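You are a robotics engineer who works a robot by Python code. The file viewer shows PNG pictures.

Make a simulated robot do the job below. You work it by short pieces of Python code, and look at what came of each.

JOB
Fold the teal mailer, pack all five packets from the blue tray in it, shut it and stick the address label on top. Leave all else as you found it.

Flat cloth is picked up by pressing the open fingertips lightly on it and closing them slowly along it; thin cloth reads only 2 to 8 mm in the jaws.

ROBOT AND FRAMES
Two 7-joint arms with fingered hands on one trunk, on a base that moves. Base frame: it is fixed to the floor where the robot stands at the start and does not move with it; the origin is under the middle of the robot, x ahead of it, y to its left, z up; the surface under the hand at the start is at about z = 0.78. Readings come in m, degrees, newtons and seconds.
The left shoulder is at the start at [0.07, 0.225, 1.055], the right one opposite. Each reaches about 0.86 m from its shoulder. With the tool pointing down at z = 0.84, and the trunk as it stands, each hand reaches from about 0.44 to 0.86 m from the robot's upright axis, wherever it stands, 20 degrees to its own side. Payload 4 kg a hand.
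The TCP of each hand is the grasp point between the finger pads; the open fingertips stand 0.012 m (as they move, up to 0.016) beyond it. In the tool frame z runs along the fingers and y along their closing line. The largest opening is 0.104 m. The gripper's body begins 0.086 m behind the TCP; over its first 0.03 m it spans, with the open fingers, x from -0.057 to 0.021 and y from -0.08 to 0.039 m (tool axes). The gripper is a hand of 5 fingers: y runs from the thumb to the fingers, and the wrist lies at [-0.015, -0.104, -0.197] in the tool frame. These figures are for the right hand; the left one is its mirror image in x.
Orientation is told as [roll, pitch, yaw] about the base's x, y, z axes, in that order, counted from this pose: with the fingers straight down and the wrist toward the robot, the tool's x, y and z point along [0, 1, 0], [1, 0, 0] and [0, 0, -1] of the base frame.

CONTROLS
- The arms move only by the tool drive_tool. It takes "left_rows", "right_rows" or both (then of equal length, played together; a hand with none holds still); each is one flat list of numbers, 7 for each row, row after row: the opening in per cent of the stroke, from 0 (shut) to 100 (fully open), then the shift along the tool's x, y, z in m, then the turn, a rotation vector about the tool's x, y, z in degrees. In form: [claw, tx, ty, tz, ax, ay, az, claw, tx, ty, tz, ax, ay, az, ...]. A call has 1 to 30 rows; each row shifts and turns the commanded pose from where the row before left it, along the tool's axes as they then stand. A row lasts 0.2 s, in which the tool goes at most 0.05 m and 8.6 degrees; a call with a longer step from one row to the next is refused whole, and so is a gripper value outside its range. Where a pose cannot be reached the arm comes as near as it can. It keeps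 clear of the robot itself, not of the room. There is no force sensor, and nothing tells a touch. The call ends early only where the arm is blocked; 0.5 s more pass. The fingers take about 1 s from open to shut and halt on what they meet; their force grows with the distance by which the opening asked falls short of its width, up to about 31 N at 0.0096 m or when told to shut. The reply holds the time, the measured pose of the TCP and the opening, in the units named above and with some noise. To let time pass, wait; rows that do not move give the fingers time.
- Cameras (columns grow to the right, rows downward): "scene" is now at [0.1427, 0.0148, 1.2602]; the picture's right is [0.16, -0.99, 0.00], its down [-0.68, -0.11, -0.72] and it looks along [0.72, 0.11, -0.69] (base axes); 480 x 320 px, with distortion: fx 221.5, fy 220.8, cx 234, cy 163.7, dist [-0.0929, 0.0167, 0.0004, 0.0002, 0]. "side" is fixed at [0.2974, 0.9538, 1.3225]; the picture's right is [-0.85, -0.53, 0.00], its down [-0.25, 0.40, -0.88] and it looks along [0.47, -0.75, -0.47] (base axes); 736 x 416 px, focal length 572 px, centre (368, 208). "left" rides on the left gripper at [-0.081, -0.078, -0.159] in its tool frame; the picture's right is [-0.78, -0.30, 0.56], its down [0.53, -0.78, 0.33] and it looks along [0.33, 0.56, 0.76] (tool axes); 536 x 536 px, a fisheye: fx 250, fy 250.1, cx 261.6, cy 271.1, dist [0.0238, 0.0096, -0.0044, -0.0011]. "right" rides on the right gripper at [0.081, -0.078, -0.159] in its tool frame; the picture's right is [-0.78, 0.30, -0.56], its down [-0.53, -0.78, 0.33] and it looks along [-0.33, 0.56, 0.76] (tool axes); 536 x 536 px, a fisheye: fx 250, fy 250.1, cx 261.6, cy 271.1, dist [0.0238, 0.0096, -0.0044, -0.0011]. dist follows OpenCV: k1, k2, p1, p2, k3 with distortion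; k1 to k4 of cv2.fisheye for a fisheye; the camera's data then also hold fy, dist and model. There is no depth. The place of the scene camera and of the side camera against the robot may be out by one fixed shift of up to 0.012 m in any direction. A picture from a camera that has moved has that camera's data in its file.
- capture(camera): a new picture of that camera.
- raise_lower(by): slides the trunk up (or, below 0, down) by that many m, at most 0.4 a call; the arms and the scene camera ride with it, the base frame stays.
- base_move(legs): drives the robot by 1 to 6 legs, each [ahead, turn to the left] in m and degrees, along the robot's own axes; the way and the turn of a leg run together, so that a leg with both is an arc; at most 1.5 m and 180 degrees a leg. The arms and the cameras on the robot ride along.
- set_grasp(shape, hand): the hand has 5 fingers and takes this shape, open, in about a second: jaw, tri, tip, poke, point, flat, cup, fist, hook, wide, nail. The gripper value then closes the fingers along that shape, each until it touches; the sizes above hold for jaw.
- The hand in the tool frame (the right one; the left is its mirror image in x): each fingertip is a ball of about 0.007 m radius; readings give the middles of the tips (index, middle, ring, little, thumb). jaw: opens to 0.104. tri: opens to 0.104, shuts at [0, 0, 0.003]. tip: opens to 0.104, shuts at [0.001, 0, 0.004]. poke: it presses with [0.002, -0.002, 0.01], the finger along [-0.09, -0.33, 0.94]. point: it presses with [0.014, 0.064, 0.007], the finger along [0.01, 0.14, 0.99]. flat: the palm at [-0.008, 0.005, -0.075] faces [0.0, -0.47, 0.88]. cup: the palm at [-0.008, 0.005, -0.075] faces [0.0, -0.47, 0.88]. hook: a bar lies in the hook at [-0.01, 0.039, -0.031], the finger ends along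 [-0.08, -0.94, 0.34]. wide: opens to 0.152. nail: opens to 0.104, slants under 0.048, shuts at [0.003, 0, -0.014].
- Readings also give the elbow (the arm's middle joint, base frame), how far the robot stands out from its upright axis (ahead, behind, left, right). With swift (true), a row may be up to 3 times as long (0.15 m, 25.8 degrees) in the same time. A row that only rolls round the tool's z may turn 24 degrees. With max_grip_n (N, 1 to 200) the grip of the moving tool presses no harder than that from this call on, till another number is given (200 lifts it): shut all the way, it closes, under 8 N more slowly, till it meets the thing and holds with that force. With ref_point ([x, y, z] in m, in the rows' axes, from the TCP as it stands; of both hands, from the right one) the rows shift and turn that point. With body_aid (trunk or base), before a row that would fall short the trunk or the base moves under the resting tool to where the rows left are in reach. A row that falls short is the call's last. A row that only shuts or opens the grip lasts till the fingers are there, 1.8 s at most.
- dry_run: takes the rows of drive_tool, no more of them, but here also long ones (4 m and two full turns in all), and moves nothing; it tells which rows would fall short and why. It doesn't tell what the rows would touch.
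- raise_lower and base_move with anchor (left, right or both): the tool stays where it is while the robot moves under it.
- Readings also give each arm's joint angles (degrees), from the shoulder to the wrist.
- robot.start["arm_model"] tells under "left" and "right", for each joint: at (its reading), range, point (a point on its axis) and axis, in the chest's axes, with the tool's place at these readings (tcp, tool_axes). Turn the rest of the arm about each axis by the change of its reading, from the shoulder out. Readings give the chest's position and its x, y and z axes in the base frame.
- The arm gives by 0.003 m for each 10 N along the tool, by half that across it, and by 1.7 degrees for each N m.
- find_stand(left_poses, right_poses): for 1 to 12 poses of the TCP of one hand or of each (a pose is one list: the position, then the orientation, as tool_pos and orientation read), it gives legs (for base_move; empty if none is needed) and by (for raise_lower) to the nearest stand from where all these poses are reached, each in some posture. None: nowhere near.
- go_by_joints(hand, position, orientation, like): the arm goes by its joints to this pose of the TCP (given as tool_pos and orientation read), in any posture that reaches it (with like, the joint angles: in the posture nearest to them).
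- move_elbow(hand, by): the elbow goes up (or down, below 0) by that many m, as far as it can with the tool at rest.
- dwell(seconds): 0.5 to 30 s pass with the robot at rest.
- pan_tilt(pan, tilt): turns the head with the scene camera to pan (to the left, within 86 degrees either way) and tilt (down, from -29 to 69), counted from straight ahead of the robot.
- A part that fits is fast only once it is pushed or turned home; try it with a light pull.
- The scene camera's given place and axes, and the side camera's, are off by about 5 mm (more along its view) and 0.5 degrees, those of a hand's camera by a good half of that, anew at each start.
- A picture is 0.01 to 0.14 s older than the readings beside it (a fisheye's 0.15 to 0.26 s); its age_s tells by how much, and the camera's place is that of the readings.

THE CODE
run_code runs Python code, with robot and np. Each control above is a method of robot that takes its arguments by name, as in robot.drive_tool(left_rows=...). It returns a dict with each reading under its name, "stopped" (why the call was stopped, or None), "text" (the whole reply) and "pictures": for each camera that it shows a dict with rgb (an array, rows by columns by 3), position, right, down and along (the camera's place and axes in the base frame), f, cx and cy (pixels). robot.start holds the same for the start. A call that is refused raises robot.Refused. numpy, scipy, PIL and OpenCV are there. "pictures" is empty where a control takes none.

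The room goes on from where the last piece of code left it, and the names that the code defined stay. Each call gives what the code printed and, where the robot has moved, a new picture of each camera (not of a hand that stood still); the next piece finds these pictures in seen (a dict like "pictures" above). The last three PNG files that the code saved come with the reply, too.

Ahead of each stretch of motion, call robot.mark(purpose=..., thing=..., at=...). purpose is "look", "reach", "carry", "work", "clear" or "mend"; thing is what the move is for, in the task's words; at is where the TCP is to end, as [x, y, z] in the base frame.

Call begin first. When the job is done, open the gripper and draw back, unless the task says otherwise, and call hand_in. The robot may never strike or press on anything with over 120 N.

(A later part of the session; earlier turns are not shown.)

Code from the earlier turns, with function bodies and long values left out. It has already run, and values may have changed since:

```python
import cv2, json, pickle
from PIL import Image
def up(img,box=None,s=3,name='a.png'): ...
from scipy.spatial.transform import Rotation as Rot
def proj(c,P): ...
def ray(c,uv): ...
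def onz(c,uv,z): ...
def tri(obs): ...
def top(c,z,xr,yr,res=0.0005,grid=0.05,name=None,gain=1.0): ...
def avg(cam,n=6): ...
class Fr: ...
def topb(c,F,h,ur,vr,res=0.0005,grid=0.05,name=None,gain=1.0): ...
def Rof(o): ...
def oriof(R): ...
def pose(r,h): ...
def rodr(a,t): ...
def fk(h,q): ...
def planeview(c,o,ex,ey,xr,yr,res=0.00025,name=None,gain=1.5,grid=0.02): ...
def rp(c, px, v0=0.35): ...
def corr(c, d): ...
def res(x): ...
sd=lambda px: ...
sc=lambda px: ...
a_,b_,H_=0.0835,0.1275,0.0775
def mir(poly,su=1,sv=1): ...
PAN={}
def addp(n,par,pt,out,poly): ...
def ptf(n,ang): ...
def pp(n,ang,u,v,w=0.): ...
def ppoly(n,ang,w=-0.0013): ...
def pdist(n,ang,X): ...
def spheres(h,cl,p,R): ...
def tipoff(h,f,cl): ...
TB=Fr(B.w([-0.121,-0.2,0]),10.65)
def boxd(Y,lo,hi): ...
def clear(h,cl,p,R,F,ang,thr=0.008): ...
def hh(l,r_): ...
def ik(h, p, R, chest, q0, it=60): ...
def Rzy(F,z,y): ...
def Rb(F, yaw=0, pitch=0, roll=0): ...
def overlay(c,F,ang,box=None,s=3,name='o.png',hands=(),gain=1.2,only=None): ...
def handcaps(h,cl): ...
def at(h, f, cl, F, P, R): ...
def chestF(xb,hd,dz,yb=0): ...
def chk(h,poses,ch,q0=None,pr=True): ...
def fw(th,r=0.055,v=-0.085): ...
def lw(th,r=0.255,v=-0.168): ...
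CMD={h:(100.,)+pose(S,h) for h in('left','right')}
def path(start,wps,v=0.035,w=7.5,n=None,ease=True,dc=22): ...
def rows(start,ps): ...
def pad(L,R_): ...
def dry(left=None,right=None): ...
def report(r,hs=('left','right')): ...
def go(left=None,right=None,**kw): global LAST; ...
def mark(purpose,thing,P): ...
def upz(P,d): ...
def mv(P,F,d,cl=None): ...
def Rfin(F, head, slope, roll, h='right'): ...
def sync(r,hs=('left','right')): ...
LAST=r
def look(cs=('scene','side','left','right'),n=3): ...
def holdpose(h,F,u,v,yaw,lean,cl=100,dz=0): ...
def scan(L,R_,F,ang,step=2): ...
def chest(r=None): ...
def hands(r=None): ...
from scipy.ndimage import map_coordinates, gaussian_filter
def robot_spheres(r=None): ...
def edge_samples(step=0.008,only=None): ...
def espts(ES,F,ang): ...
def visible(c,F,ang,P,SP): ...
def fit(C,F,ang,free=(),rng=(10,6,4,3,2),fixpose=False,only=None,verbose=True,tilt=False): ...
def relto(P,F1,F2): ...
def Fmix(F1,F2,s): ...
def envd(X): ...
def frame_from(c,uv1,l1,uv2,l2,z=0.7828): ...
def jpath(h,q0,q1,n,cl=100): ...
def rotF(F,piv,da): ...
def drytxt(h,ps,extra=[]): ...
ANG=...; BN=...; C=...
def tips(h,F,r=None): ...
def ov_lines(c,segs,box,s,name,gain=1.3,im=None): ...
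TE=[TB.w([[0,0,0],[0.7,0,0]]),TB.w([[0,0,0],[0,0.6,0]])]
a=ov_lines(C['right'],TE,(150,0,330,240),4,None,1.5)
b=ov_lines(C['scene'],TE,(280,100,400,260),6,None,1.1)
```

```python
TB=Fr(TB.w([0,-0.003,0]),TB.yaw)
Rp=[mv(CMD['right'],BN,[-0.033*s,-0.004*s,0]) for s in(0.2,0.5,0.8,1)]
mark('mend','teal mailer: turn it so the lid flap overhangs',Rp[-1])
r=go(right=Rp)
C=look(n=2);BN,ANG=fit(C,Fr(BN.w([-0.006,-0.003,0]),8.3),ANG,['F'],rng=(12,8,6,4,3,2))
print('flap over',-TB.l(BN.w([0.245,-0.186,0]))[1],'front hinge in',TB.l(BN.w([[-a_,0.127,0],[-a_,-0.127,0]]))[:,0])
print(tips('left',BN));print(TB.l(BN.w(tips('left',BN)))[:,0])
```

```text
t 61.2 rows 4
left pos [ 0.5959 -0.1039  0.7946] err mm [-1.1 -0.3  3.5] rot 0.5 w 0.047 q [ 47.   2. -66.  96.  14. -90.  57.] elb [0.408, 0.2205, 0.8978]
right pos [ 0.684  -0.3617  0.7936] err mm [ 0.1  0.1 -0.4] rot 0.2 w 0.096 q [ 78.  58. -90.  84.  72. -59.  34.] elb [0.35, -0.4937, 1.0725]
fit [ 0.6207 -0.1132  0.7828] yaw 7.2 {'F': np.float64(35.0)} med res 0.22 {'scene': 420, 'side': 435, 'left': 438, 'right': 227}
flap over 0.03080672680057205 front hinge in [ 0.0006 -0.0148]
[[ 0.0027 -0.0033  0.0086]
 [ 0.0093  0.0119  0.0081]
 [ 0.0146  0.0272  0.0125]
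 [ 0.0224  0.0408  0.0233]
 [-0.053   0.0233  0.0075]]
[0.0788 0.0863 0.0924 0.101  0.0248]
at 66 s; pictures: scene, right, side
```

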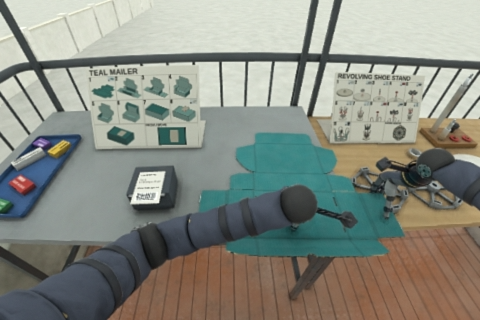

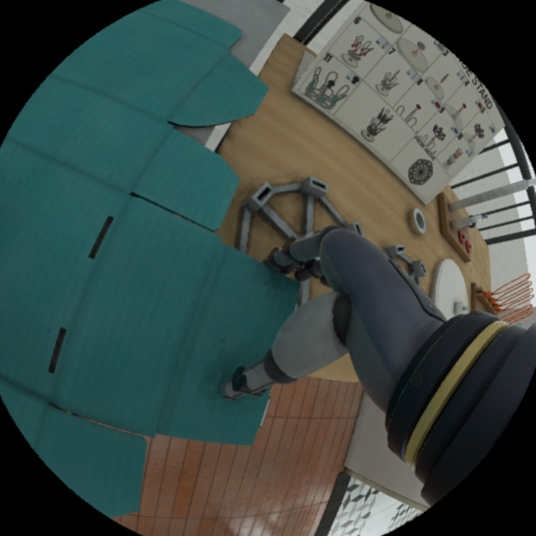

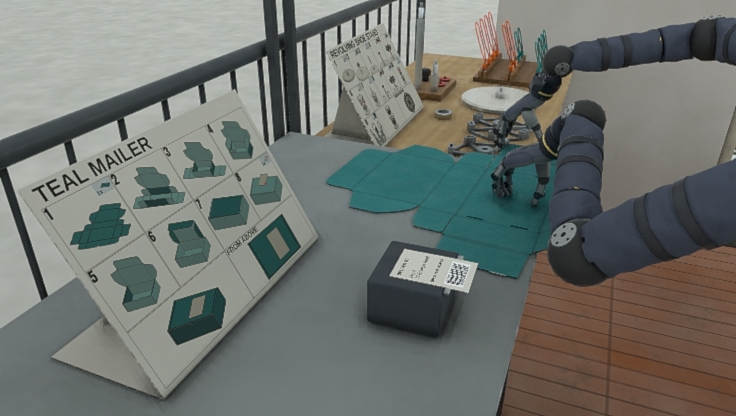

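```python
from scipy.optimize import minimize
HLEN=dict(F=0.251,K=0.251,D=0.232,T=0.226,fL=0.152,fR=0.152,sL=0.166,sR=0.166,tL=0.158,tR=0.158,iL=0.158,iR=0.158,eFL=0.073,eFR=0.073,eKL=0.073,eKR=0.073)
MY=0.7;YA=30.
def parea(P): return 0.5*abs(np.sum(P[:,0]*np.roll(P[:,1],-1)-P[:,1]*np.roll(P[:,0],-1)))
def desc(n):
    out=[n]
    for m,p in PAN.items():
        if p['par']==n: out+=desc(m)
    return out
def interp(a,b,s):
    return (a[0]+(b[0]-a[0])*s,a[1]+(b[1]-a[1])*s,a[2]@Rot.from_rotvec(Rot.from_matrix(a[2].T@b[2]).as_rotvec()*s).as_matrix())
def sim(hs,F,ang,free,rest=None,sub=0.004,pr=1):
    # hs: {hand:[poses]}; frictionless quasi-static creases
    ang=dict(ang);rest=dict(ang if rest is None else rest);pans=sorted(set(sum([desc(n) for n in free],[])));out=[]
    n=len(next(iter(hs.values())))
    for i in range(1,n):
        m=max(1,int(max(np.linalg.norm(ps[i][1]-ps[i-1][1])+0.06*Rot.from_matrix(ps[i][2].T@ps[i-1][2]).magnitude()+abs(ps[i][0]-ps[i-1][0])*0.0005 for ps in hs.values())/sub))
        for s in np.arange(1,m+1)/m:
            X=[];r=[];N=[]
            for h,ps in hs.items():
                x_,r_,n_=spheres(h,*interp(ps[i-1],ps[i],s));X.append(F.l(x_));r.append(r_);N+=[h[0]+k for k in n_]
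            X=np.concatenate(X);r=np.concatenate(r);near={p:np.where(pdist(p,ang,X)-r<0.025)[0] for p in pans}
            def E(x):
                a=dict(ang);a.update(zip(free,x));e=0
                for nn,v in zip(free,x):
                    d=abs(v-rest.get(nn,0));M=MY*HLEN[nn];e+=np.radians(M*(d*d/2/YA if d<YA else d-YA/2))
                for p in pans:
                    Q=ppoly(p,a);e+=0.45*9.8*parea(PAN[p]['poly'])*Q[:,2].mean()
                    if len(near[p]): e+=1500*np.sum(np.minimum(pdist(p,a,X[near[p]])-r[near[p]],0)**2)
                    if p in('K','D','T'): e+=1500*np.sum(np.minimum(Q[:,2]+0.0013,0)**2)
                return e*1000
            x0=np.array([ang.get(k,0) for k in free],float)
            x=minimize(E,x0,method='L-BFGS-B',bounds=[(v-9,v+9) for v in x0],options=dict(maxiter=25,eps=1e-3)).x
            for nn,v in zip(free,x):
                ang[nn]=v;rest[nn]=np.clip(rest.get(nn,0),v-YA,v+YA)
        con=[]
        for p in pans:
            d=pdist(p,ang,X)-r;j=d.argmin()
            if d[j]<0.0005: con.append('%s:%s %.0f'%(p,N[j],d[j]*1000))
        out.append(dict(ang))
        if pr and (i%pr==0 or i==n-1): print(i,{k:int(round(ang[k])) for k in free},con)
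    print('rest',{k:int(round(rest[k])) for k in free});return out,rest
def kpt(th,r,v,off=0.0098): return pp('K',dict(K=th),a_+r,v,-off)
def lidwp(F):
    RK=Rfin(F,75,33,122)
    W=[at('right','index',100,F,[0.245,-0.172,-0.022],RK),at('right','index',100,F,[0.245,-0.170,0.010],RK),
       at('right','index',100,F,[0.235,-0.150,0.030],Rfin(F,77,28,126))]
    for th,r_,v,o in[(30,0.145,-0.135,(82,18,128)),(50,0.132,-0.130,(90,12,122)),(75,0.122,-0.127,(100,12,108)),(100,0.115,-0.125,(107,14,92)),(122,0.112,-0.125,(110,15,80))]:
        W.append(at('right','index',100,F,kpt(th,r_,v),Rfin(F,*o)))
    return W
W=lidwp(BN);Kp=path(W[0],W[1:],v=0.018,w=6)
AN,rest=sim({'right':[W[0]]+Kp},BN,ANG,['K','D','fR','eKR'],pr=2)
for i in range(1,len(Kp),3): print(i,[c for c in clear('right',*Kp[i],BN,AN[i]) if c[:2] not in('fR','D:')],clear('left',*CMD['left'],BN,AN[i],0.0)[2:],hh(CMD['left'],Kp[i]))
print(clear('left',*CMD['left'],BN,AN[-1],0.01))
q,_=chk('right',W,chest(),LAST['right_joint angles'])
```

```text
2 {'K': 6, 'D': 3, 'fR': 14, 'eKR': -1} ['fR:rindexM -0']
4 {'K': 13, 'D': 6, 'fR': 30, 'eKR': -1} ['fR:rindexP -0']
6 {'K': 20, 'D': 10, 'fR': 37, 'eKR': -1} ['fR:rindexP -0']
8 {'K': 33, 'D': 15, 'fR': 30, 'eKR': 0} ['fR:rindexP -0']
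10 {'K': 18, 'D': -6, 'fR': 8, 'eKR': -1} []
12 {'K': 4, 'D': -6, 'fR': 8, 'eKR': -1} []
14 {'K': 4, 'D': -6, 'fR': 8, 'eKR': -1} []
16 {'K': 4, 'D': -6, 'fR': 8, 'eKR': -1} []
18 {'K': 4, 'D': -6, 'fR': 8, 'eKR': -1} []
rest {'K': 15, 'D': 0, 'fR': 8, 'eKR': 0}
1 [] [] indexP-thumbT 160
4 [] [] palm-thumbT 141
7 [] [] palm-thumbT 128
10 [] [] palm-thumbT 122
13 [] [] palm-middleT 131
16 [] [] palm-indexT 105
['base:thumbT -2', 'table:thumbT 1']
   [ 64.  34. -69.  45. 100. -41.  49.] err 0 mm 0 deg elbow [ 0.42 -0.39  0.99]
   [ 66.  36. -70.  50.  98. -42.  55.] err 0 mm 0 deg elbow [ 0.42 -0.4   1.01]
   [ 67.  38. -69.  54. 101. -45.  59.] err 0 mm 0 deg elbow [ 0.41 -0.41  1.01]
   [ 64.  41. -62.  56. 111. -51.  53.] err 0 mm 0 deg elbow [ 0.4  -0.43  1.01]
   [ 59.  45. -54.  60. 121. -58.  38.] err 0 mm 0 deg elbow [ 0.38 -0.45  1.  ]
   [ 52.  48. -46.  62. 130. -67.  16.] err 0 mm 0 deg elbow [ 0.35 -0.46  0.98]
   [ 44.  48. -39.  61. 136. -75.  -7.] err 0 mm 0 deg elbow [ 0.33 -0.46  0.96]
   [ 38.  46. -35.  58. 140. -83. -24.] err 0 mm 0 deg elbow [ 0.32 -0.46  0.94]
at 66 s; pictures: none, as the robot has not moved
```

```python
def sim(hs,F,ang,free,rest=None,sub=0.003,pr=1):
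    ang=dict(ang);rest=dict(ang if rest is None else rest);pans=sorted(set(sum([desc(n) for n in free],[])));out=[]
    n=len(next(iter(hs.values())));WT={p:0.45*9.8*parea(PAN[p]['poly']) for p in pans}
    bd={k:(1.0 if k in('K','D') else 2.0) for k in free}
    for i in range(1,n):
        m=max(1,int(max(np.linalg.norm(ps[i][1]-ps[i-1][1])+0.06*Rot.from_matrix(ps[i][2].T@ps[i-1][2]).magnitude()+abs(ps[i][0]-ps[i-1][0])*0.0005 for ps in hs.values())/sub))
        for s in np.arange(1,m+1)/m:
            X=[];r=[];N=[]
            for h,ps in hs.items():
                x_,r_,n_=spheres(h,*interp(ps[i-1],ps[i],s));X.append(F.l(x_));r.append(r_);N+=[h[0]+k for k in n_]
            X=np.concatenate(X);r=np.concatenate(r)
            for rep in range(5):
                near={p:np.where(pdist(p,ang,X)-r<0.008)[0] for p in pans}
                def E(x):
                    a=dict(ang);a.update(zip(free,x));e=0
                    for nn,v in zip(free,x):
                        d=abs(v-rest.get(nn,0));M=MY*HLEN[nn];e+=np.radians(M*(d*d/2/YA if d<YA else d-YA/2))
                    for p in pans:
                        if p in('K','D','T','fL','fR'): e+=WT[p]*max(ppoly(p,a)[:,2].mean(),-0.0013)
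                        if len(near[p]): e+=1000*np.sum(np.minimum(pdist(p,a,X[near[p]])-r[near[p]],0)**2)
                    return e*1000
                x0=np.array([ang.get(k,0) for k in free],float)
                x=minimize(E,x0,method='L-BFGS-B',bounds=[(v-bd[k],v+bd[k]) for k,v in zip(free,x0)],options=dict(maxiter=12,eps=1e-3)).x
                ang.update(zip(free,x))
                if all(abs(v-v0)<0.95*bd[k] for k,v,v0 in zip(free,x,x0)): break
            for nn,v in zip(free,x): rest[nn]=np.clip(rest.get(nn,0),v-YA,v+YA)
        con=[]
        for p in pans:
            d=pdist(p,ang,X)-r;j=d.argmin()
            if d[j]<0.0005: con.append('%s:%s %.0f'%(p,N[j],d[j]*1000))
        out.append(dict(ang))
        if pr and (i%pr==0 or i==n-1): print(i,{k:int(round(ang[k])) for k in free},con)
    print('rest',{k:int(round(rest[k])) for k in free});return out,rest
import time;t0=time.time()
AN,rest=sim({'right':[W[0]]+Kp},BN,ANG,['K','D','fR','eKR'],pr=2);print(time.time()-t0)
for i in range(1,len(Kp),3): print(i,[c for c in clear('right',*Kp[i],BN,AN[i]) if c[:2] not in('fR','D:')],hh(CMD['left'],Kp[i]))
print(clear('left',*CMD['left'],BN,AN[-1],0.01))
```

```text
2 {'K': 6, 'D': 3, 'fR': 14, 'eKR': 0} ['fR:rindexM -0']
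4 {'K': 13, 'D': 6, 'fR': 29, 'eKR': 0} ['fR:rindexP -1']
6 {'K': 20, 'D': 10, 'fR': 37, 'eKR': 0} ['fR:rindexP -1']
8 {'K': 33, 'D': 15, 'fR': 30, 'eKR': 0} ['fR:rindexP -0']
10 {'K': 50, 'D': 14, 'fR': 22, 'eKR': 0} ['fR:rindexT -1']
12 {'K': 69, 'D': 8, 'fR': 14, 'eKR': 2} ['eKR:rlittleT -0', 'fR:rmiddleT -1']
14 {'K': 86, 'D': 7, 'fR': 13, 'eKR': 6} ['eKR:rlittleT -0', 'fR:rmiddleT -1']
16 {'K': 104, 'D': 6, 'fR': 13, 'eKR': 6} ['eKR:rlittleT -0', 'fR:rmiddleT -0']
18 {'K': 125, 'D': 4, 'fR': 10, 'eKR': 6} ['eKR:rringT -1', 'fR:rringT -0']
rest {'K': 95, 'D': 0, 'fR': 8, 'eKR': 0}
24.462318897247314
1 [] indexP-thumbT 160
4 [] palm-thumbT 141
7 [] palm-thumbT 128
10 ['eKR:littleT 0'] palm-thumbT 122
13 ['K:ringT 6', 'eKR:littleT -0'] palm-middleT 131
16 ['K:ringT 2', 'eKR:ringT -1'] palm-indexT 105
['base:thumbT -2', 'K:littleP -2', 'D:palm -7', 'T:wrist -15', 'table:thumbT 1']
at 66 s; pictures: none, as the robot has not moved
```

```python
def lidwp(F):
    RK=Rfin(F,72,27,128)
    W=[at('right','index',100,F,[0.25,-0.172,-0.019],RK),at('right','index',100,F,[0.25,-0.169,0.008],RK),
       at('right','index',100,F,[0.24,-0.150,0.026],Rfin(F,77,20,130))]
    for th,r_,v,o in[(26,0.148,-0.135,(86,10,128)),(50,0.132,-0.130,(94,8,120)),(75,0.122,-0.127,(100,12,108)),(100,0.115,-0.125,(107,14,92)),(118,0.112,-0.125,(110,15,82))]:
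        W.append(at('right','index',100,F,kpt(th,r_,v),Rfin(F,*o)))
    return W
W=lidwp(BN);print(clear('right',*W[0],BN,ANG,0.015));Kp=path(W[0],W[1:],v=0.02,w=6)
AN,rest=sim({'right':[W[0]]+Kp},BN,ANG,['K','D','fR','eKR'],pr=2)
c0=CMD['right']
Ap=path(c0,[mv(c0,BN,[0.012,0,0.04]),(100,mv(W[0],BN,[-0.02,-0.05,0.065])[1],interp(c0,W[0],0.85)[2]),mv(W[0],BN,[0,-0.035,0.008]),W[0]+(0.015,)],w=8.2)
scan(None,Ap,BN,ANG,2);chk('right',Ap[2::3]+W,chest(),LAST['right_joint angles']);print(drytxt('right',Ap+Kp))
```

```text
['eKR:palm 15', 'fR:indexM -2', 'table:indexT 10', 'table2:littleT 11', 'parts:littleP 11']
2 {'K': 6, 'D': 3, 'fR': 19, 'eKR': 0} ['fR:rindexP -1']
4 {'K': 14, 'D': 7, 'fR': 25, 'eKR': 0} ['fR:rindexP -1']
6 {'K': 24, 'D': 12, 'fR': 26, 'eKR': 0} ['fR:rindexP -1']
8 {'K': 41, 'D': 15, 'fR': 20, 'eKR': 0} ['fR:rindexT -0']
10 {'K': 61, 'D': 11, 'fR': 15, 'eKR': 0} ['eKR:rlittleT -0', 'fR:rmiddleT -0']
12 {'K': 81, 'D': 7, 'fR': 7, 'eKR': 3} ['eKR:rlittleT -0', 'fR:rmiddleT -1']
14 {'K': 98, 'D': 5, 'fR': 7, 'eKR': 4} ['eKR:rlittleT -0', 'fR:rringT -0']
16 {'K': 121, 'D': 4, 'fR': 4, 'eKR': 4} ['eKR:rringT -1', 'fR:rringT -1']
rest {'K': 91, 'D': 0, 'fR': 0, 'eKR': 0}
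0  [] cam-cam 154
2  [] cam-cam 176
4  [] palm-thumbT 201
6  [] palm-thumbT 190
8  [] palm-thumbT 185
10  [] palm-thumbT 187
12  [] palm-thumbT 193
14  ['parts:littleM 2'] indexP-thumbT 191
16  ['fR:indexT 6', 'parts:littleP 5'] indexP-thumbT 179
17  ['fR:indexM -2'] indexP-thumbT 171
   [ 82.  54. -88.  78.  76. -64.  31.] err 0 mm 0 deg elbow [ 0.37 -0.48  1.09]
   [ 81.  49. -84.  66.  85. -63.  33.] err 0 mm 0 deg elbow [ 0.39 -0.46  1.08]
   [ 77.  43. -77.  53.  95. -59.  41.] err 0 mm 0 deg elbow [ 0.41 -0.44  1.06]
   [ 73.  39. -73.  46. 102. -53.  49.] err 0 mm 0 deg elbow [ 0.42 -0.42  1.04]
   [ 66.  32. -68.  35. 108. -45.  48.] err 0 mm 0 deg elbow [ 0.43 -0.38  1.  ]
   [ 65.  32. -70.  42. 105. -41.  55.] err 0 mm 0 deg elbow [ 0.42 -0.39  1.  ]
   [ 65.  32. -70.  42. 105. -41.  55.] err 0 mm 0 deg elbow [ 0.42 -0.39  1.  ]
   [ 67.  35. -72.  47. 103. -42.  60.] err 0 mm 0 deg elbow [ 0.42 -0.4   1.01]
   [ 66.  35. -66.  46. 111. -48.  53.] err 0 mm 0 deg elbow [ 0.42 -0.4   1.01]
   [ 64.  34. -57.  39. 122. -60.  37.] err 0 mm 0 deg elbow [ 0.42 -0.39  1.  ]
   [ 59.  41. -52.  50. 127. -66.  28.] err 0 mm 0 deg elbow [ 0.39 -0.43  0.99]
   [ 52.  48. -47.  62. 131. -66.  15.] err 0 mm 0 deg elbow [ 0.35 -0.46  0.98]
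   [ 44.  48. -40.  61. 137. -75.  -8.] err 0 mm 0 deg elbow [ 0.33 -0.46  0.96]
   [ 40.  47. -36.  58. 140. -82. -22.] err 0 mm 0 deg elbow [ 0.32 -0.46  0.94]
every row is in reach
at 68 s; pictures: scene, side
```

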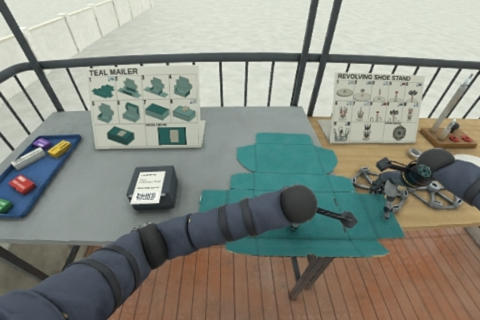

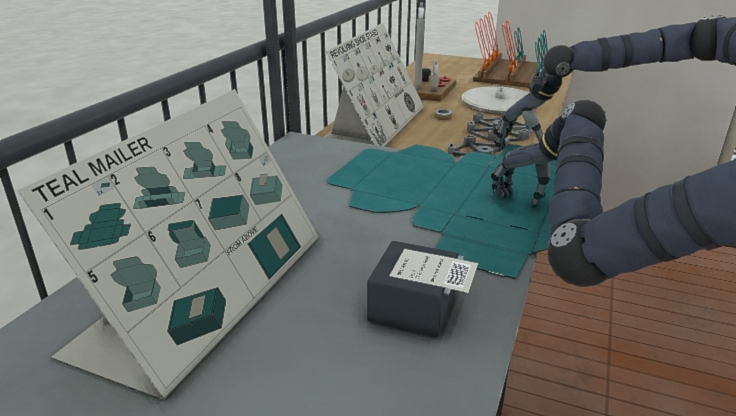

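```python
W[0]=at('right','index',100,BN,[0.258,-0.174,-0.018],Rfin(BN,72,28,138));W[1]=at('right','index',100,BN,[0.256,-0.169,0.008],Rfin(BN,73,26,134))
Wo=at('right','index',100,BN,[0.258,-0.201,-0.006],Rfin(BN,72,31,138))
Ap=path(c0,[mv(c0,BN,[0.012,0,0.04]),(100,mv(Wo,BN,[-0.02,-0.015,0.055])[1],interp(c0,Wo,0.9)[2]),Wo+(0.025,),mv(W[0],BN,[0,-0.012,-0.001])+(0.012,),W[0]+(0.012,)],w=8.2)
for P in Ap[-8:]: print(clear('right',*P,BN,ANG,0.012))
txt=drytxt('right',Ap+W[1:3]);print(txt,len(Ap))
if txt.startswith('every'):
    Lp=[CMD['left']]*(len(Ap)-3)+[upz(CMD['left'],-d) for d in(0.002,0.004,0.0065)]
    mark('reach','teal mailer: lid flap, to raise the back wall',W[0])
    r=go(Lp,Ap);print(r['left_fingertips'])
```

```text
[]
[]
[]
['fR:indexT 10']
['fR:indexT 6']
['fR:indexT 8']
['fR:indexM 5']
['fR:indexM -2', 'table:middleT 12']
every row is in reach 20
t 75.0 rows 20
left pos [ 0.5959 -0.1064  0.7937] err mm [-1.1 -2.8  9.1] rot 0.8 w 0.0479 q [ 47.   2. -66.  96.  14. -90.  57.] elb [0.4052, 0.2217, 0.8965]
right pos [ 0.8569 -0.2304  0.802 ] err mm [-1.4 -0.8  0.6] rot 0.4 w 0.0959 q [ 70.  27. -72.  32. 102. -50.  63.] elb [0.4468, -0.3558, 1.017]
[[-0.0054, 0.03, 0.0038], [0.0111, 0.0308, 0.0042], [0.0273, 0.0304, -0.0004], [0.0427, 0.0331, -0.0112], [0.0004, -0.0321, 0.0016]]
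at 75 s; pictures: scene, right, side
```

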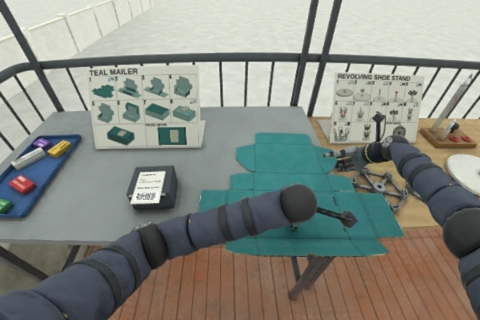

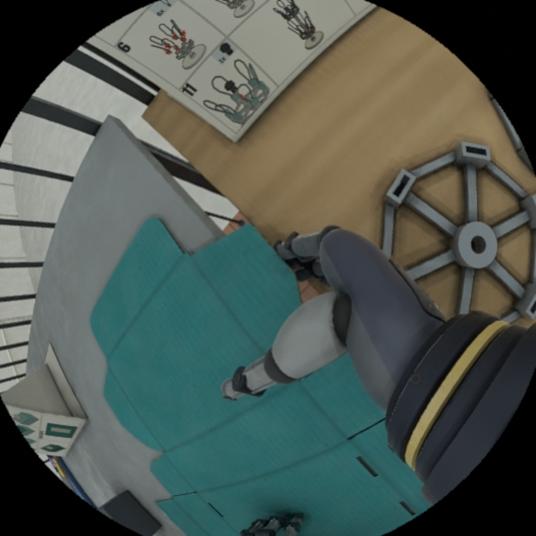

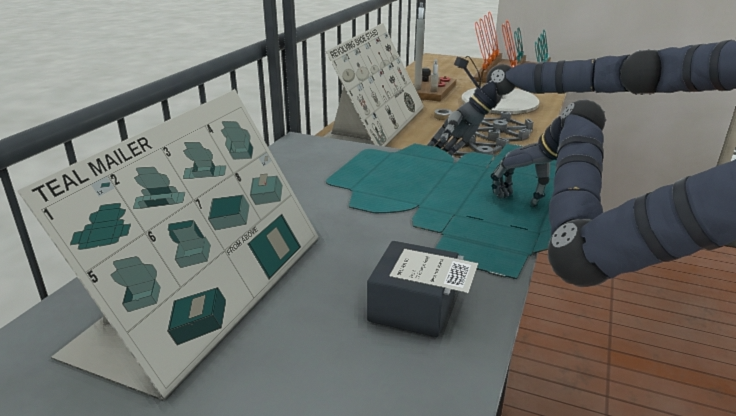

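```python
Kp=path(CMD['right'],W[1:5],v=0.018,w=6)
mark('work','teal mailer: back wall',W[-1])
r=go(right=Kp)
C=look(n=2);BN,ANG=fit(C,BN,dict(ANG,K=41,D=14,fR=20),['F','K','D','fR'],rng=(14,10,6,4,3,2))
a=overlay(C['side'],BN,ANG,(320,50,600,300),3,None);b=overlay(C['right'],BN,ANG,None,750/536,None,gain=1.6)
Image.fromarray(np.hstack([a,b[:750]])).save('o1.png')
```

```text
t 78.7 rows 9
left pos [ 0.5974 -0.104   0.7951] err mm [ 0.4 -0.4 10.5] rot 0.9 w 0.0473 q [ 47.   2. -66.  95.  14. -90.  56.] elb [0.4079, 0.22, 0.8972]
right pos [ 0.7589 -0.2305  0.9027] err mm [ 1.6 -0.1  1.1] rot 0.7 w 0.0965 q [ 59.  41. -52.  51. 126. -65.  29.] elb [0.3884, -0.4314, 0.9903]
fit [ 0.6221 -0.1108  0.7828] yaw 8.1 {'F': np.float64(32.8), 'K': np.float64(49.3), 'D': np.float64(4.7), 'fR': np.float64(14.9)} med res 0.20 {'scene': 478, 'side': 422, 'left': 486, 'right': 373}
at 83 s; pictures: scene, right, side, o1.png
```

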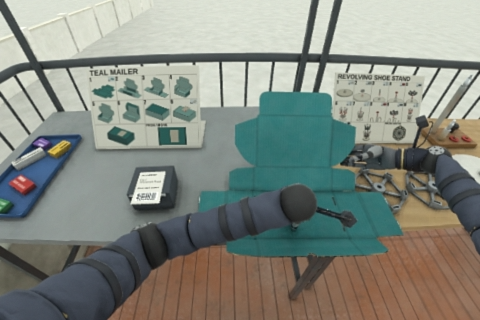

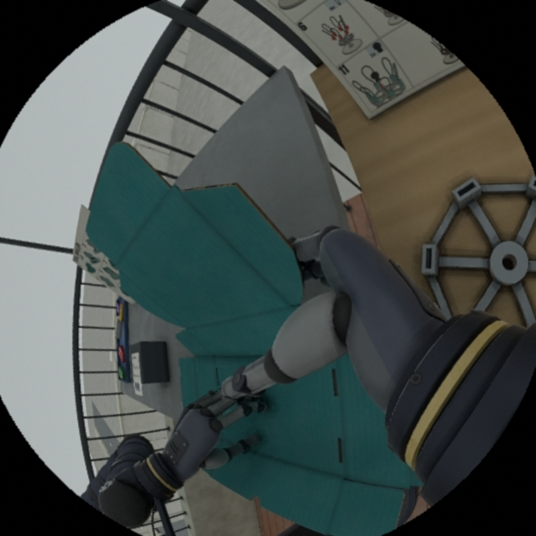

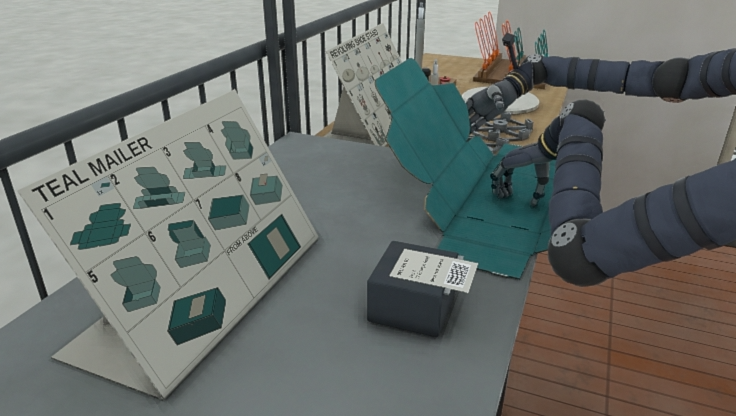

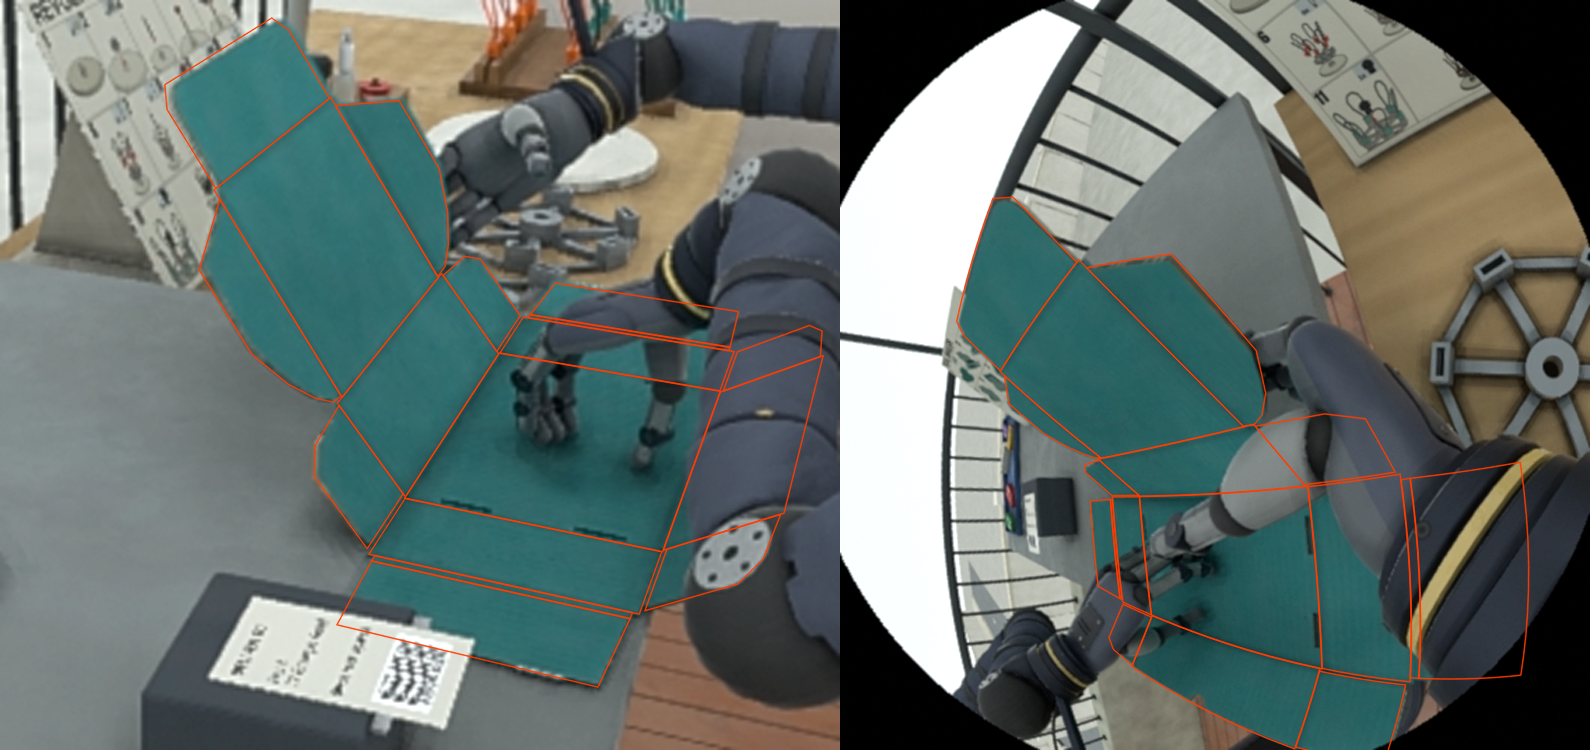

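```python
W=lidwp(BN)
Kp=path(CMD['right'],W[5:]+[],v=0.018,w=6)
r=go(right=Kp);print(r['right_fingertips'])
C=look(n=1);BN,ANG=fit(C,BN,dict(ANG,K=116,D=3,fR=6),['F','K','D','fR','T','eKR'],rng=(16,10,6,4,3,2))
def show(ang=None,F=None,cams=('side','right'),name='o1.png',only=None,hs=()):
    ims=[]
    for k in cams:
        bx={'side':(320,20,640,320),'scene':(170,40,450,300)}.get(k,(0,0,536,536));s=720/(bx[3]-bx[1])
        ims.append(overlay(C[k],F or BN,ANG if ang is None else ang,bx,s,None,hs,gain=1.2 if k in('side','scene') else 1.7,only=only)[:719])
    Image.fromarray(np.hstack(ims)).save(name)
show()
```

```text
t 87.7 rows 9
left pos [ 0.5967 -0.1045  0.7959] err mm [-0.3 -0.9 11.3] rot 0.9 w 0.0475 q [ 47.   2. -66.  95.  14. -90.  56.] elb [0.4079, 0.22, 0.8972]
right pos [ 0.6297 -0.2616  0.8749] err mm [-0.4  0.5  3.4] rot 0.7 w 0.0959 q [ 41.  46. -36.  57. 140. -83. -22.] elb [0.3282, -0.4513, 0.9434]
[[0.0064, 0.0496, 0.0049], [-0.0112, 0.0588, 0.0045], [-0.0273, 0.0592, 0.0014], [-0.0425, 0.057, -0.0198], [0.0002, -0.0595, 0.0027]]
fit [ 0.622  -0.1117  0.7828] yaw 8.0 {'F': np.float64(33.1), 'K': np.float64(121.6), 'D': np.float64(-6.3), 'fR': np.float64(8.3), 'T': np.float64(15.3), 'eKR': np.float64(0.8)} med res 0.19 {'scene': 397, 'side': 287, 'left': 328, 'right': 311}
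at 90 s; pictures: scene, right, side, o1.png
```

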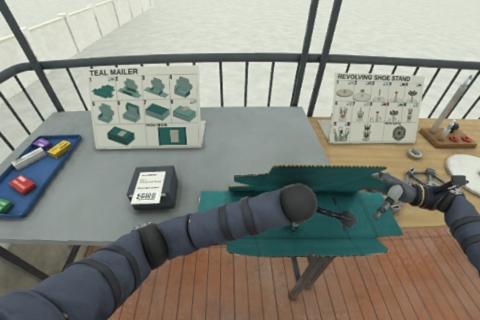

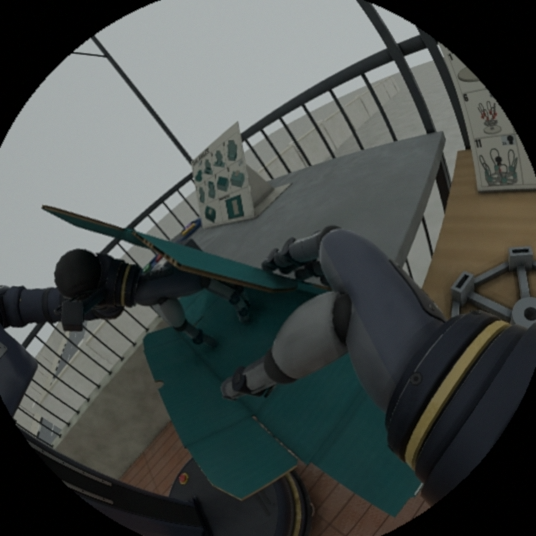

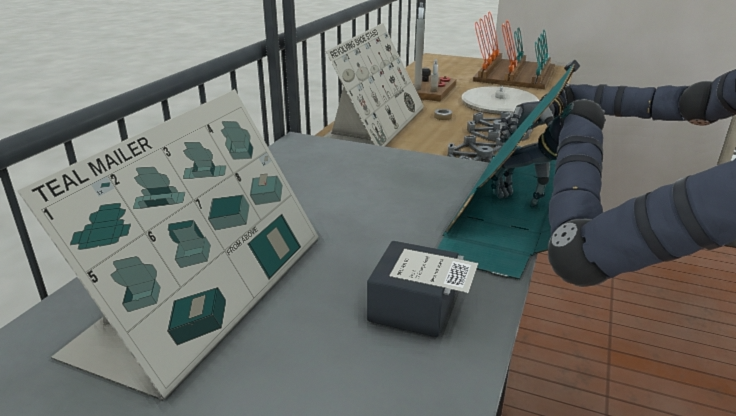

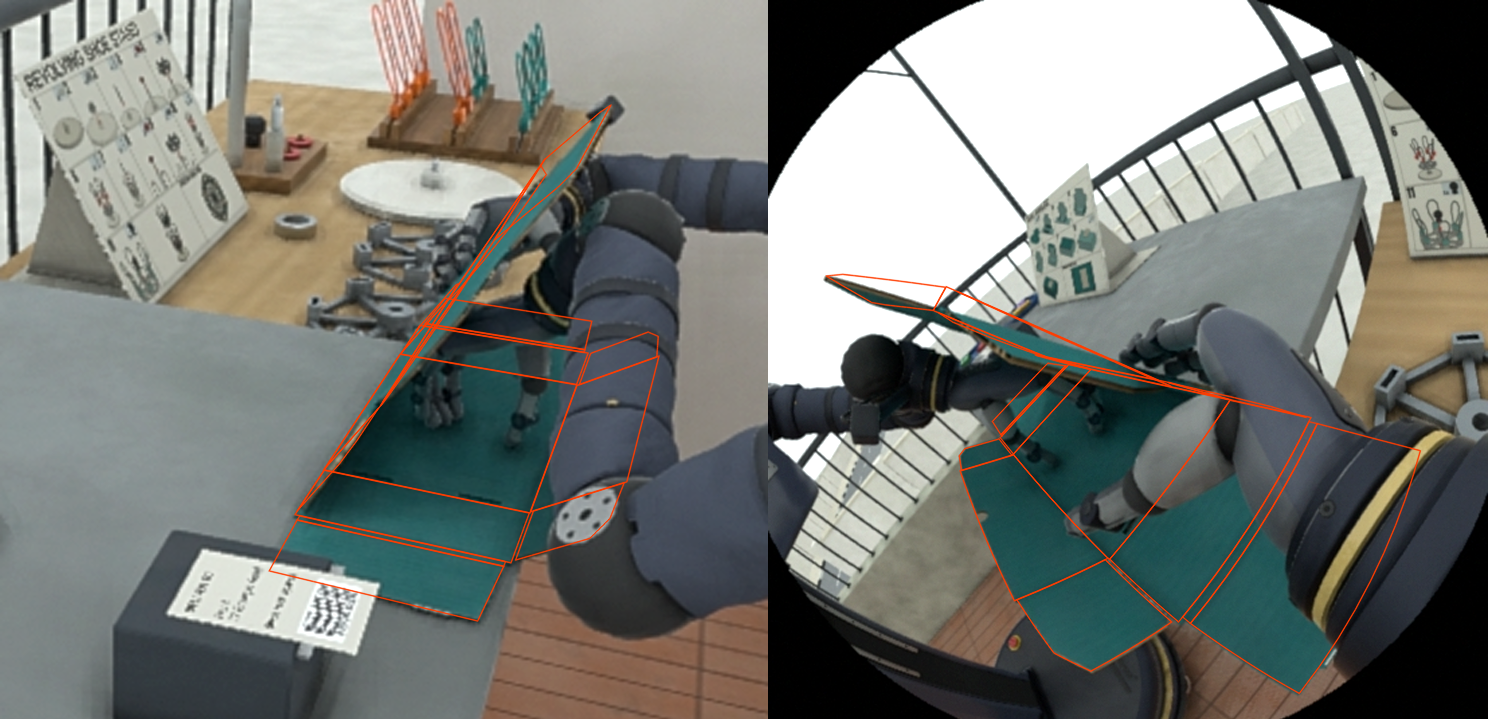

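```python
def kw_(th,r_,v,o): return at('right','index',100,BN,kpt(th,r_,v),Rfin(BN,*o))
Kp=path(CMD['right'],[kw_(100,0.115,-0.128,(105,14,92)),kw_(78,0.121,-0.135,(98,13,100))],v=0.02,w=6)
mark('clear','teal mailer: let the back wall settle',Kp[-1])
r=go(right=Kp)
C=look(n=2);BN,ANG=fit(C,BN,dict(ANG,K=91,D=0,fR=0,T=0),['F','K','D','fR','T','eKR'],rng=(16,10,6,4,3,2));show()
print(clear('right',*hands()[1][1:],BN,ANG,0.02))
```

```text
t 93.5 rows 5
left pos [ 0.597  -0.1049  0.7961] err mm [ 0.  -1.3 11.5] rot 0.9 w 0.0472 q [ 47.   2. -66.  95.  14. -90.  56.] elb [0.4097, 0.2208, 0.8953]
right pos [ 0.6984 -0.2462  0.9026] err mm [-1.8  1.2 -0.4] rot 0.2 w 0.0956 q [ 48.  48. -43.  62. 134. -65.   6.] elb [0.3415, -0.4603, 0.9721]
fit [ 0.6215 -0.1103  0.7828] yaw 8.1 {'F': np.float64(33.6), 'K': np.float64(87.3), 'D': np.float64(2.6), 'fR': np.float64(-7.6), 'T': np.float64(1.4), 'eKR': np.float64(1.4)} med res 0.20 {'scene': 380, 'side': 316, 'left': 341, 'right': 274}
['eKR:littleT 11', 'fR:indexP 2']
at 98 s; pictures: scene, right, side, o1.png
```

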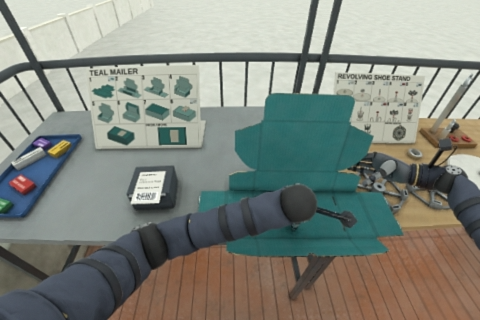

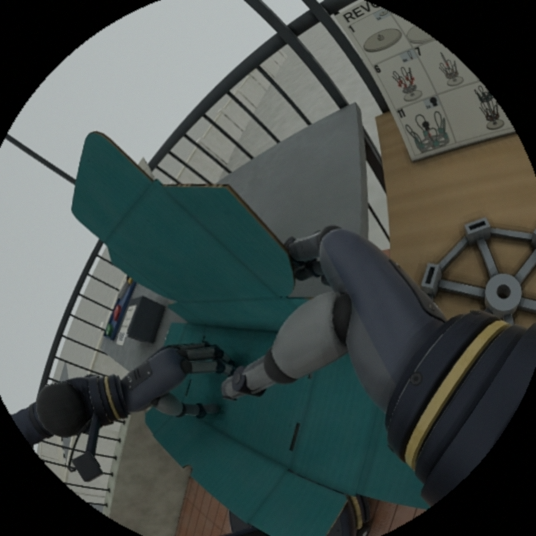

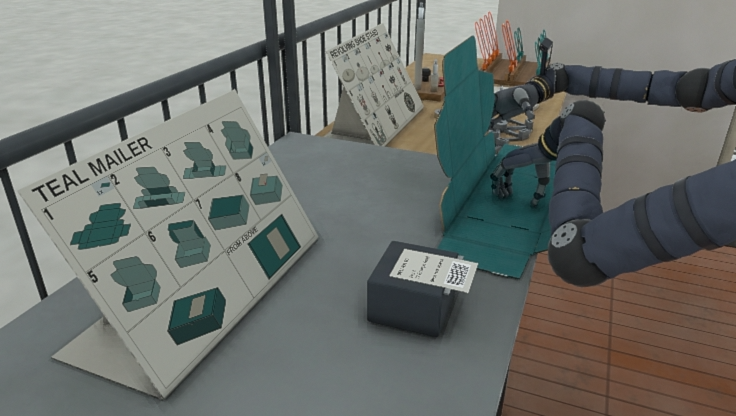

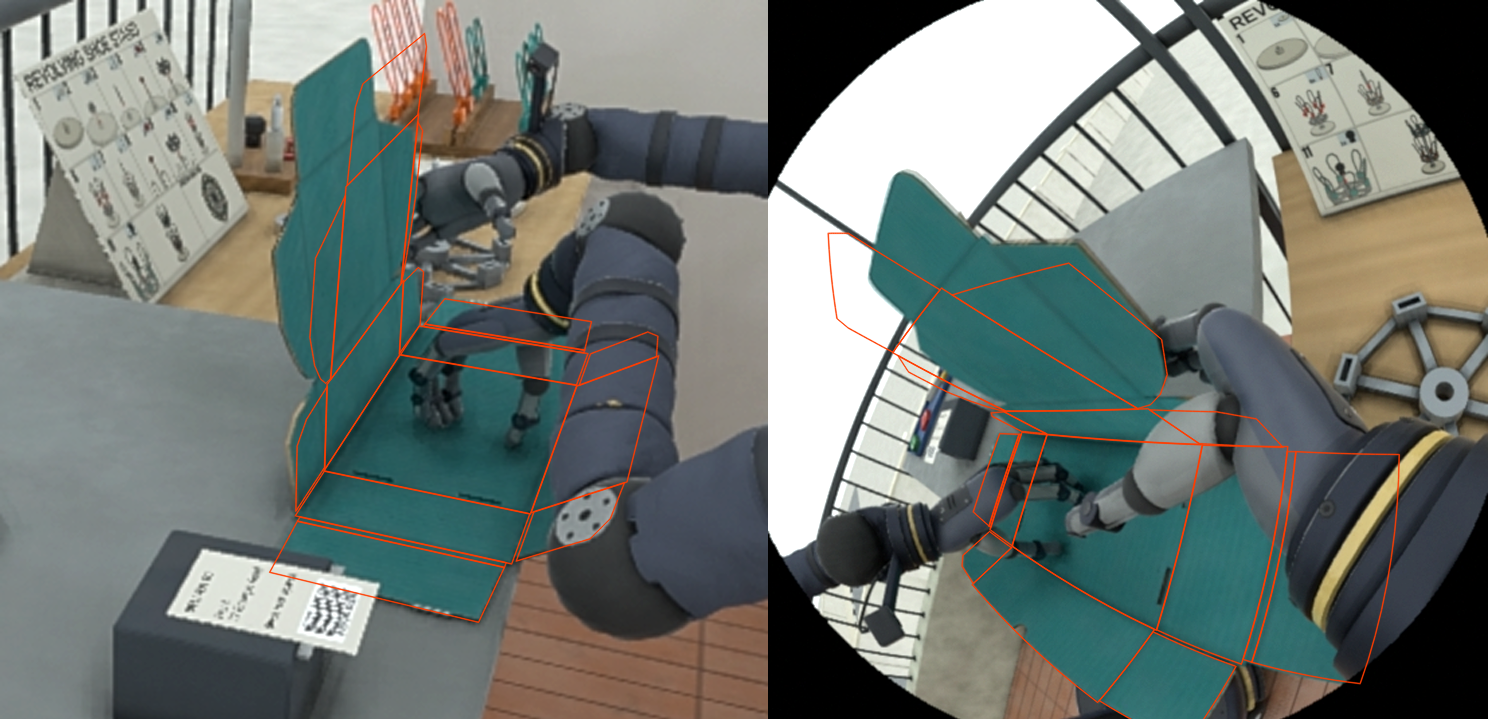

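```python
def edgemap(c):
    im=np.log(c['rgb'].astype(float)+12);gx=gy=0;Jxx=Jyy=Jxy=0
    for j in range(3):
        gx=gaussian_filter(im[...,j],0.8,order=(0,1));gy=gaussian_filter(im[...,j],0.8,order=(1,0));Jxx=Jxx+gx*gx;Jyy=Jyy+gy*gy;Jxy=Jxy+gx*gy
    rgb=c['rgb'].astype(float);teal=((rgb[...,1]-rgb[...,0])/(rgb[...,1]+6)>0.3)&(abs(rgb[...,1]-rgb[...,2])<0.25*rgb[...,1]+4)
    m=cv2.dilate(teal.astype(np.uint8),np.ones((7,7),np.uint8))
    return [gaussian_filter(J*m,0.7) for J in(Jxx,Jyy,Jxy)]
def score(C,EM,F,ang,ES,SP):
    P,D=espts(ES,F,ang);tot=0
    for k,c in C.items():
        v=visible(c,F,ang,P,SP)
        if not v.any(): continue
        uv=proj(c,P[v]);t=proj(c,P[v]+D[v]*0.001)-uv;t/=np.linalg.norm(t,axis=1,keepdims=True)+1e-9
        a,b,cc=[map_coordinates(J,[uv[:,1],uv[:,0]],order=1) for J in EM[k]]
        gn=a*t[:,1]**2+b*t[:,0]**2-2*cc*t[:,0]*t[:,1];gt=a+b-gn
        tot+=np.sum(np.minimum(np.sqrt(np.maximum(gn-2*gt,0)),0.12)/0.12-0.15)
    return tot
def sweep(C,F,ang,**rs):
    ang=dict(ang);EM={k:edgemap(c) for k,c in C.items()};SP=robot_spheres()
    for n,(lo,hi) in rs.items():
        ES=edge_samples(0.006,only=desc(n));g=np.arange(lo,hi+0.1,1.0 if n in'KD' else 1.5);sc=np.array([score(C,EM,F,dict(ang,**{n:v}),ES,SP) for v in g])
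        ang[n]=float(g[sc.argmax()]);pk=[i for i in range(len(g)) if sc[i]==sc[max(0,i-3):i+4].max()];pk=sorted(pk,key=lambda i:-sc[i])[:3]
        print(n,[(float(g[i]),int(sc[i])) for i in pk])
    return ang
ANG=sweep(C,BN,dict(ANG,D=0,T=0,fR=0,eKR=0),K=(60,100),fR=(-15,30))
BN,ANG=fit(C,BN,ANG,['F','K','D','fR','T','eKR','eKL','fL'],rng=(6,4,3,2));show()
print(clear('right',*hands()[1][1:],BN,ANG,0.02),LAST['right_fingertips'])
```

```text
K [(80.0, 437), (99.0, -17)]
fR [(9.0, 84), (-15.0, 12)]
fit [ 0.6216 -0.1112  0.7828] yaw 8.0 {'F': np.float64(33.7), 'K': np.float64(79.1), 'D': np.float64(0.1), 'fR': np.float64(10.5), 'T': np.float64(1.3), 'eKR': np.float64(2.0), 'eKL': np.float64(1.4), 'fL': np.float64(0.7)} med res 0.17 {'scene': 465, 'side': 416, 'left': 388, 'right': 376}
['K:ringT 16', 'eKR:littleT 2', 'D:indexT 11', 'fR:indexT 0'] [[0.0064, 0.0516, 0.005], [-0.0112, 0.0588, 0.0045], [-0.0271, 0.0597, -0.0008], [-0.0439, 0.0581, -0.0186], [0.0002, -0.0595, 0.0027]]
at 98 s; pictures: o1.png
```

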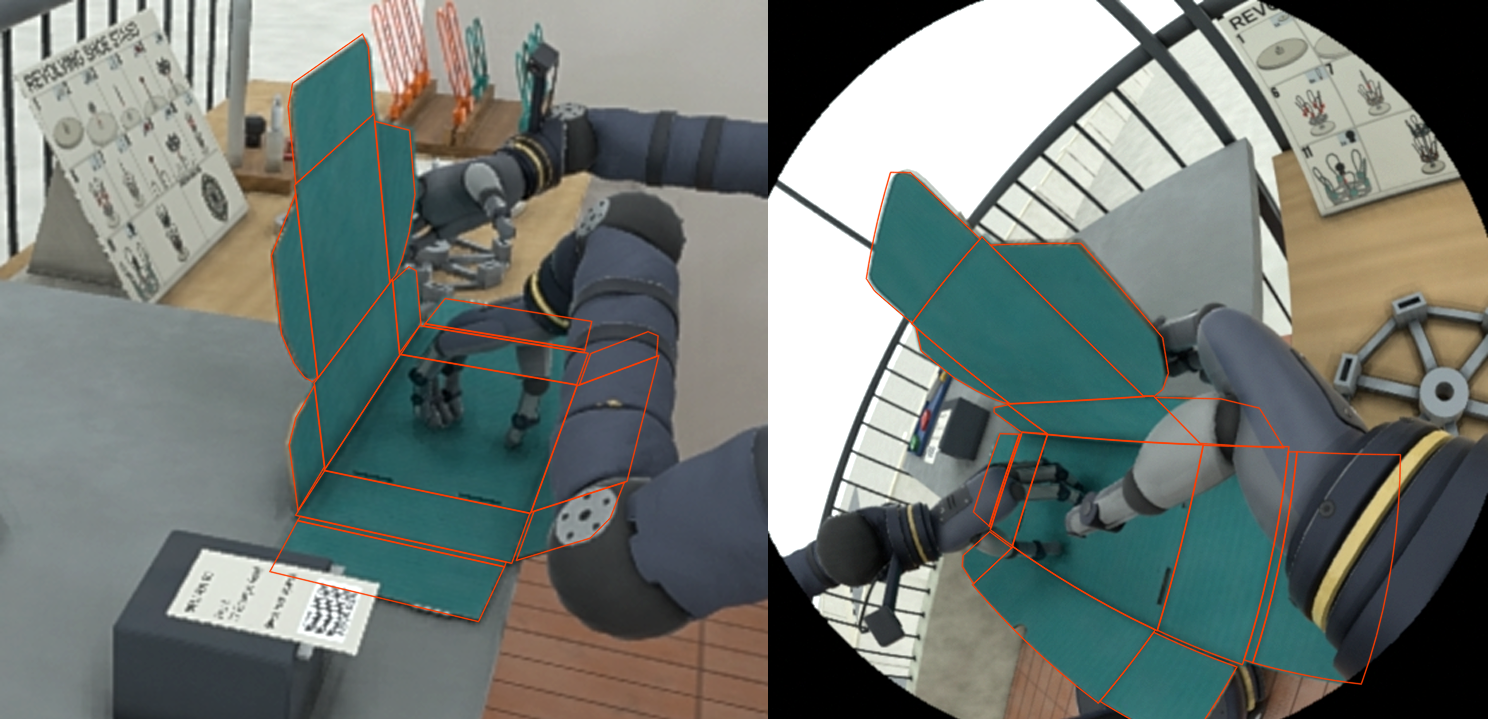

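```python
Kp=path(CMD['right'],[kw_(62,0.128,-0.137,(95,11,108))],v=0.015,w=5)
mark('clear','teal mailer: let the back wall settle',Kp[-1])
r=go(right=Kp);print(r['right_fingertips'])
C=look(n=2);ANG=sweep(C,BN,dict(ANG,fR=3),K=(50,85),fR=(-15,30))
BN,ANG=fit(C,BN,ANG,['F','K','D','fR','T','eKR','eKL','fL'],rng=(6,4,3,2))
print(clear('right',*hands()[1][1:],BN,ANG,0.02))
```

```text
t 100.4 rows 3
left pos [ 0.5953 -0.1047  0.7959] err mm [-1.7 -1.1 11.3] rot 0.9 w 0.0476 q [ 47.   2. -66.  95.  14. -90.  56.] elb [0.4097, 0.2208, 0.8953]
right pos [ 0.7335 -0.2383  0.9014] err mm [-0.5  1.1 -2. ] rot 0.3 w 0.0977 q [ 53.  44. -47.  56. 129. -64.  16.] elb [0.3667, -0.4454, 0.9765]
[[0.0062, 0.0572, 0.0029], [-0.0112, 0.0588, 0.0045], [-0.0271, 0.0597, -0.0008], [-0.0439, 0.0581, -0.0186], [0.0002, -0.0595, 0.0027]]
K [(64.0, 480)]
fR [(10.5, 82)]
fit [ 0.6215 -0.1095  0.7828] yaw 7.9 {'F': np.float64(34.4), 'K': np.float64(63.7), 'D': np.float64(-0.6), 'fR': np.float64(11.4), 'T': np.float64(3.9), 'eKR': np.float64(2.4), 'eKL': np.float64(2.8), 'fL': np.float64(1.2)} med res 0.19 {'scene': 456, 'side': 418, 'left': 445, 'right': 351}
['eKR:littleT 12', 'D:indexT 15', 'fR:indexP 0']
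at 101 s; pictures: scene, right, side
```

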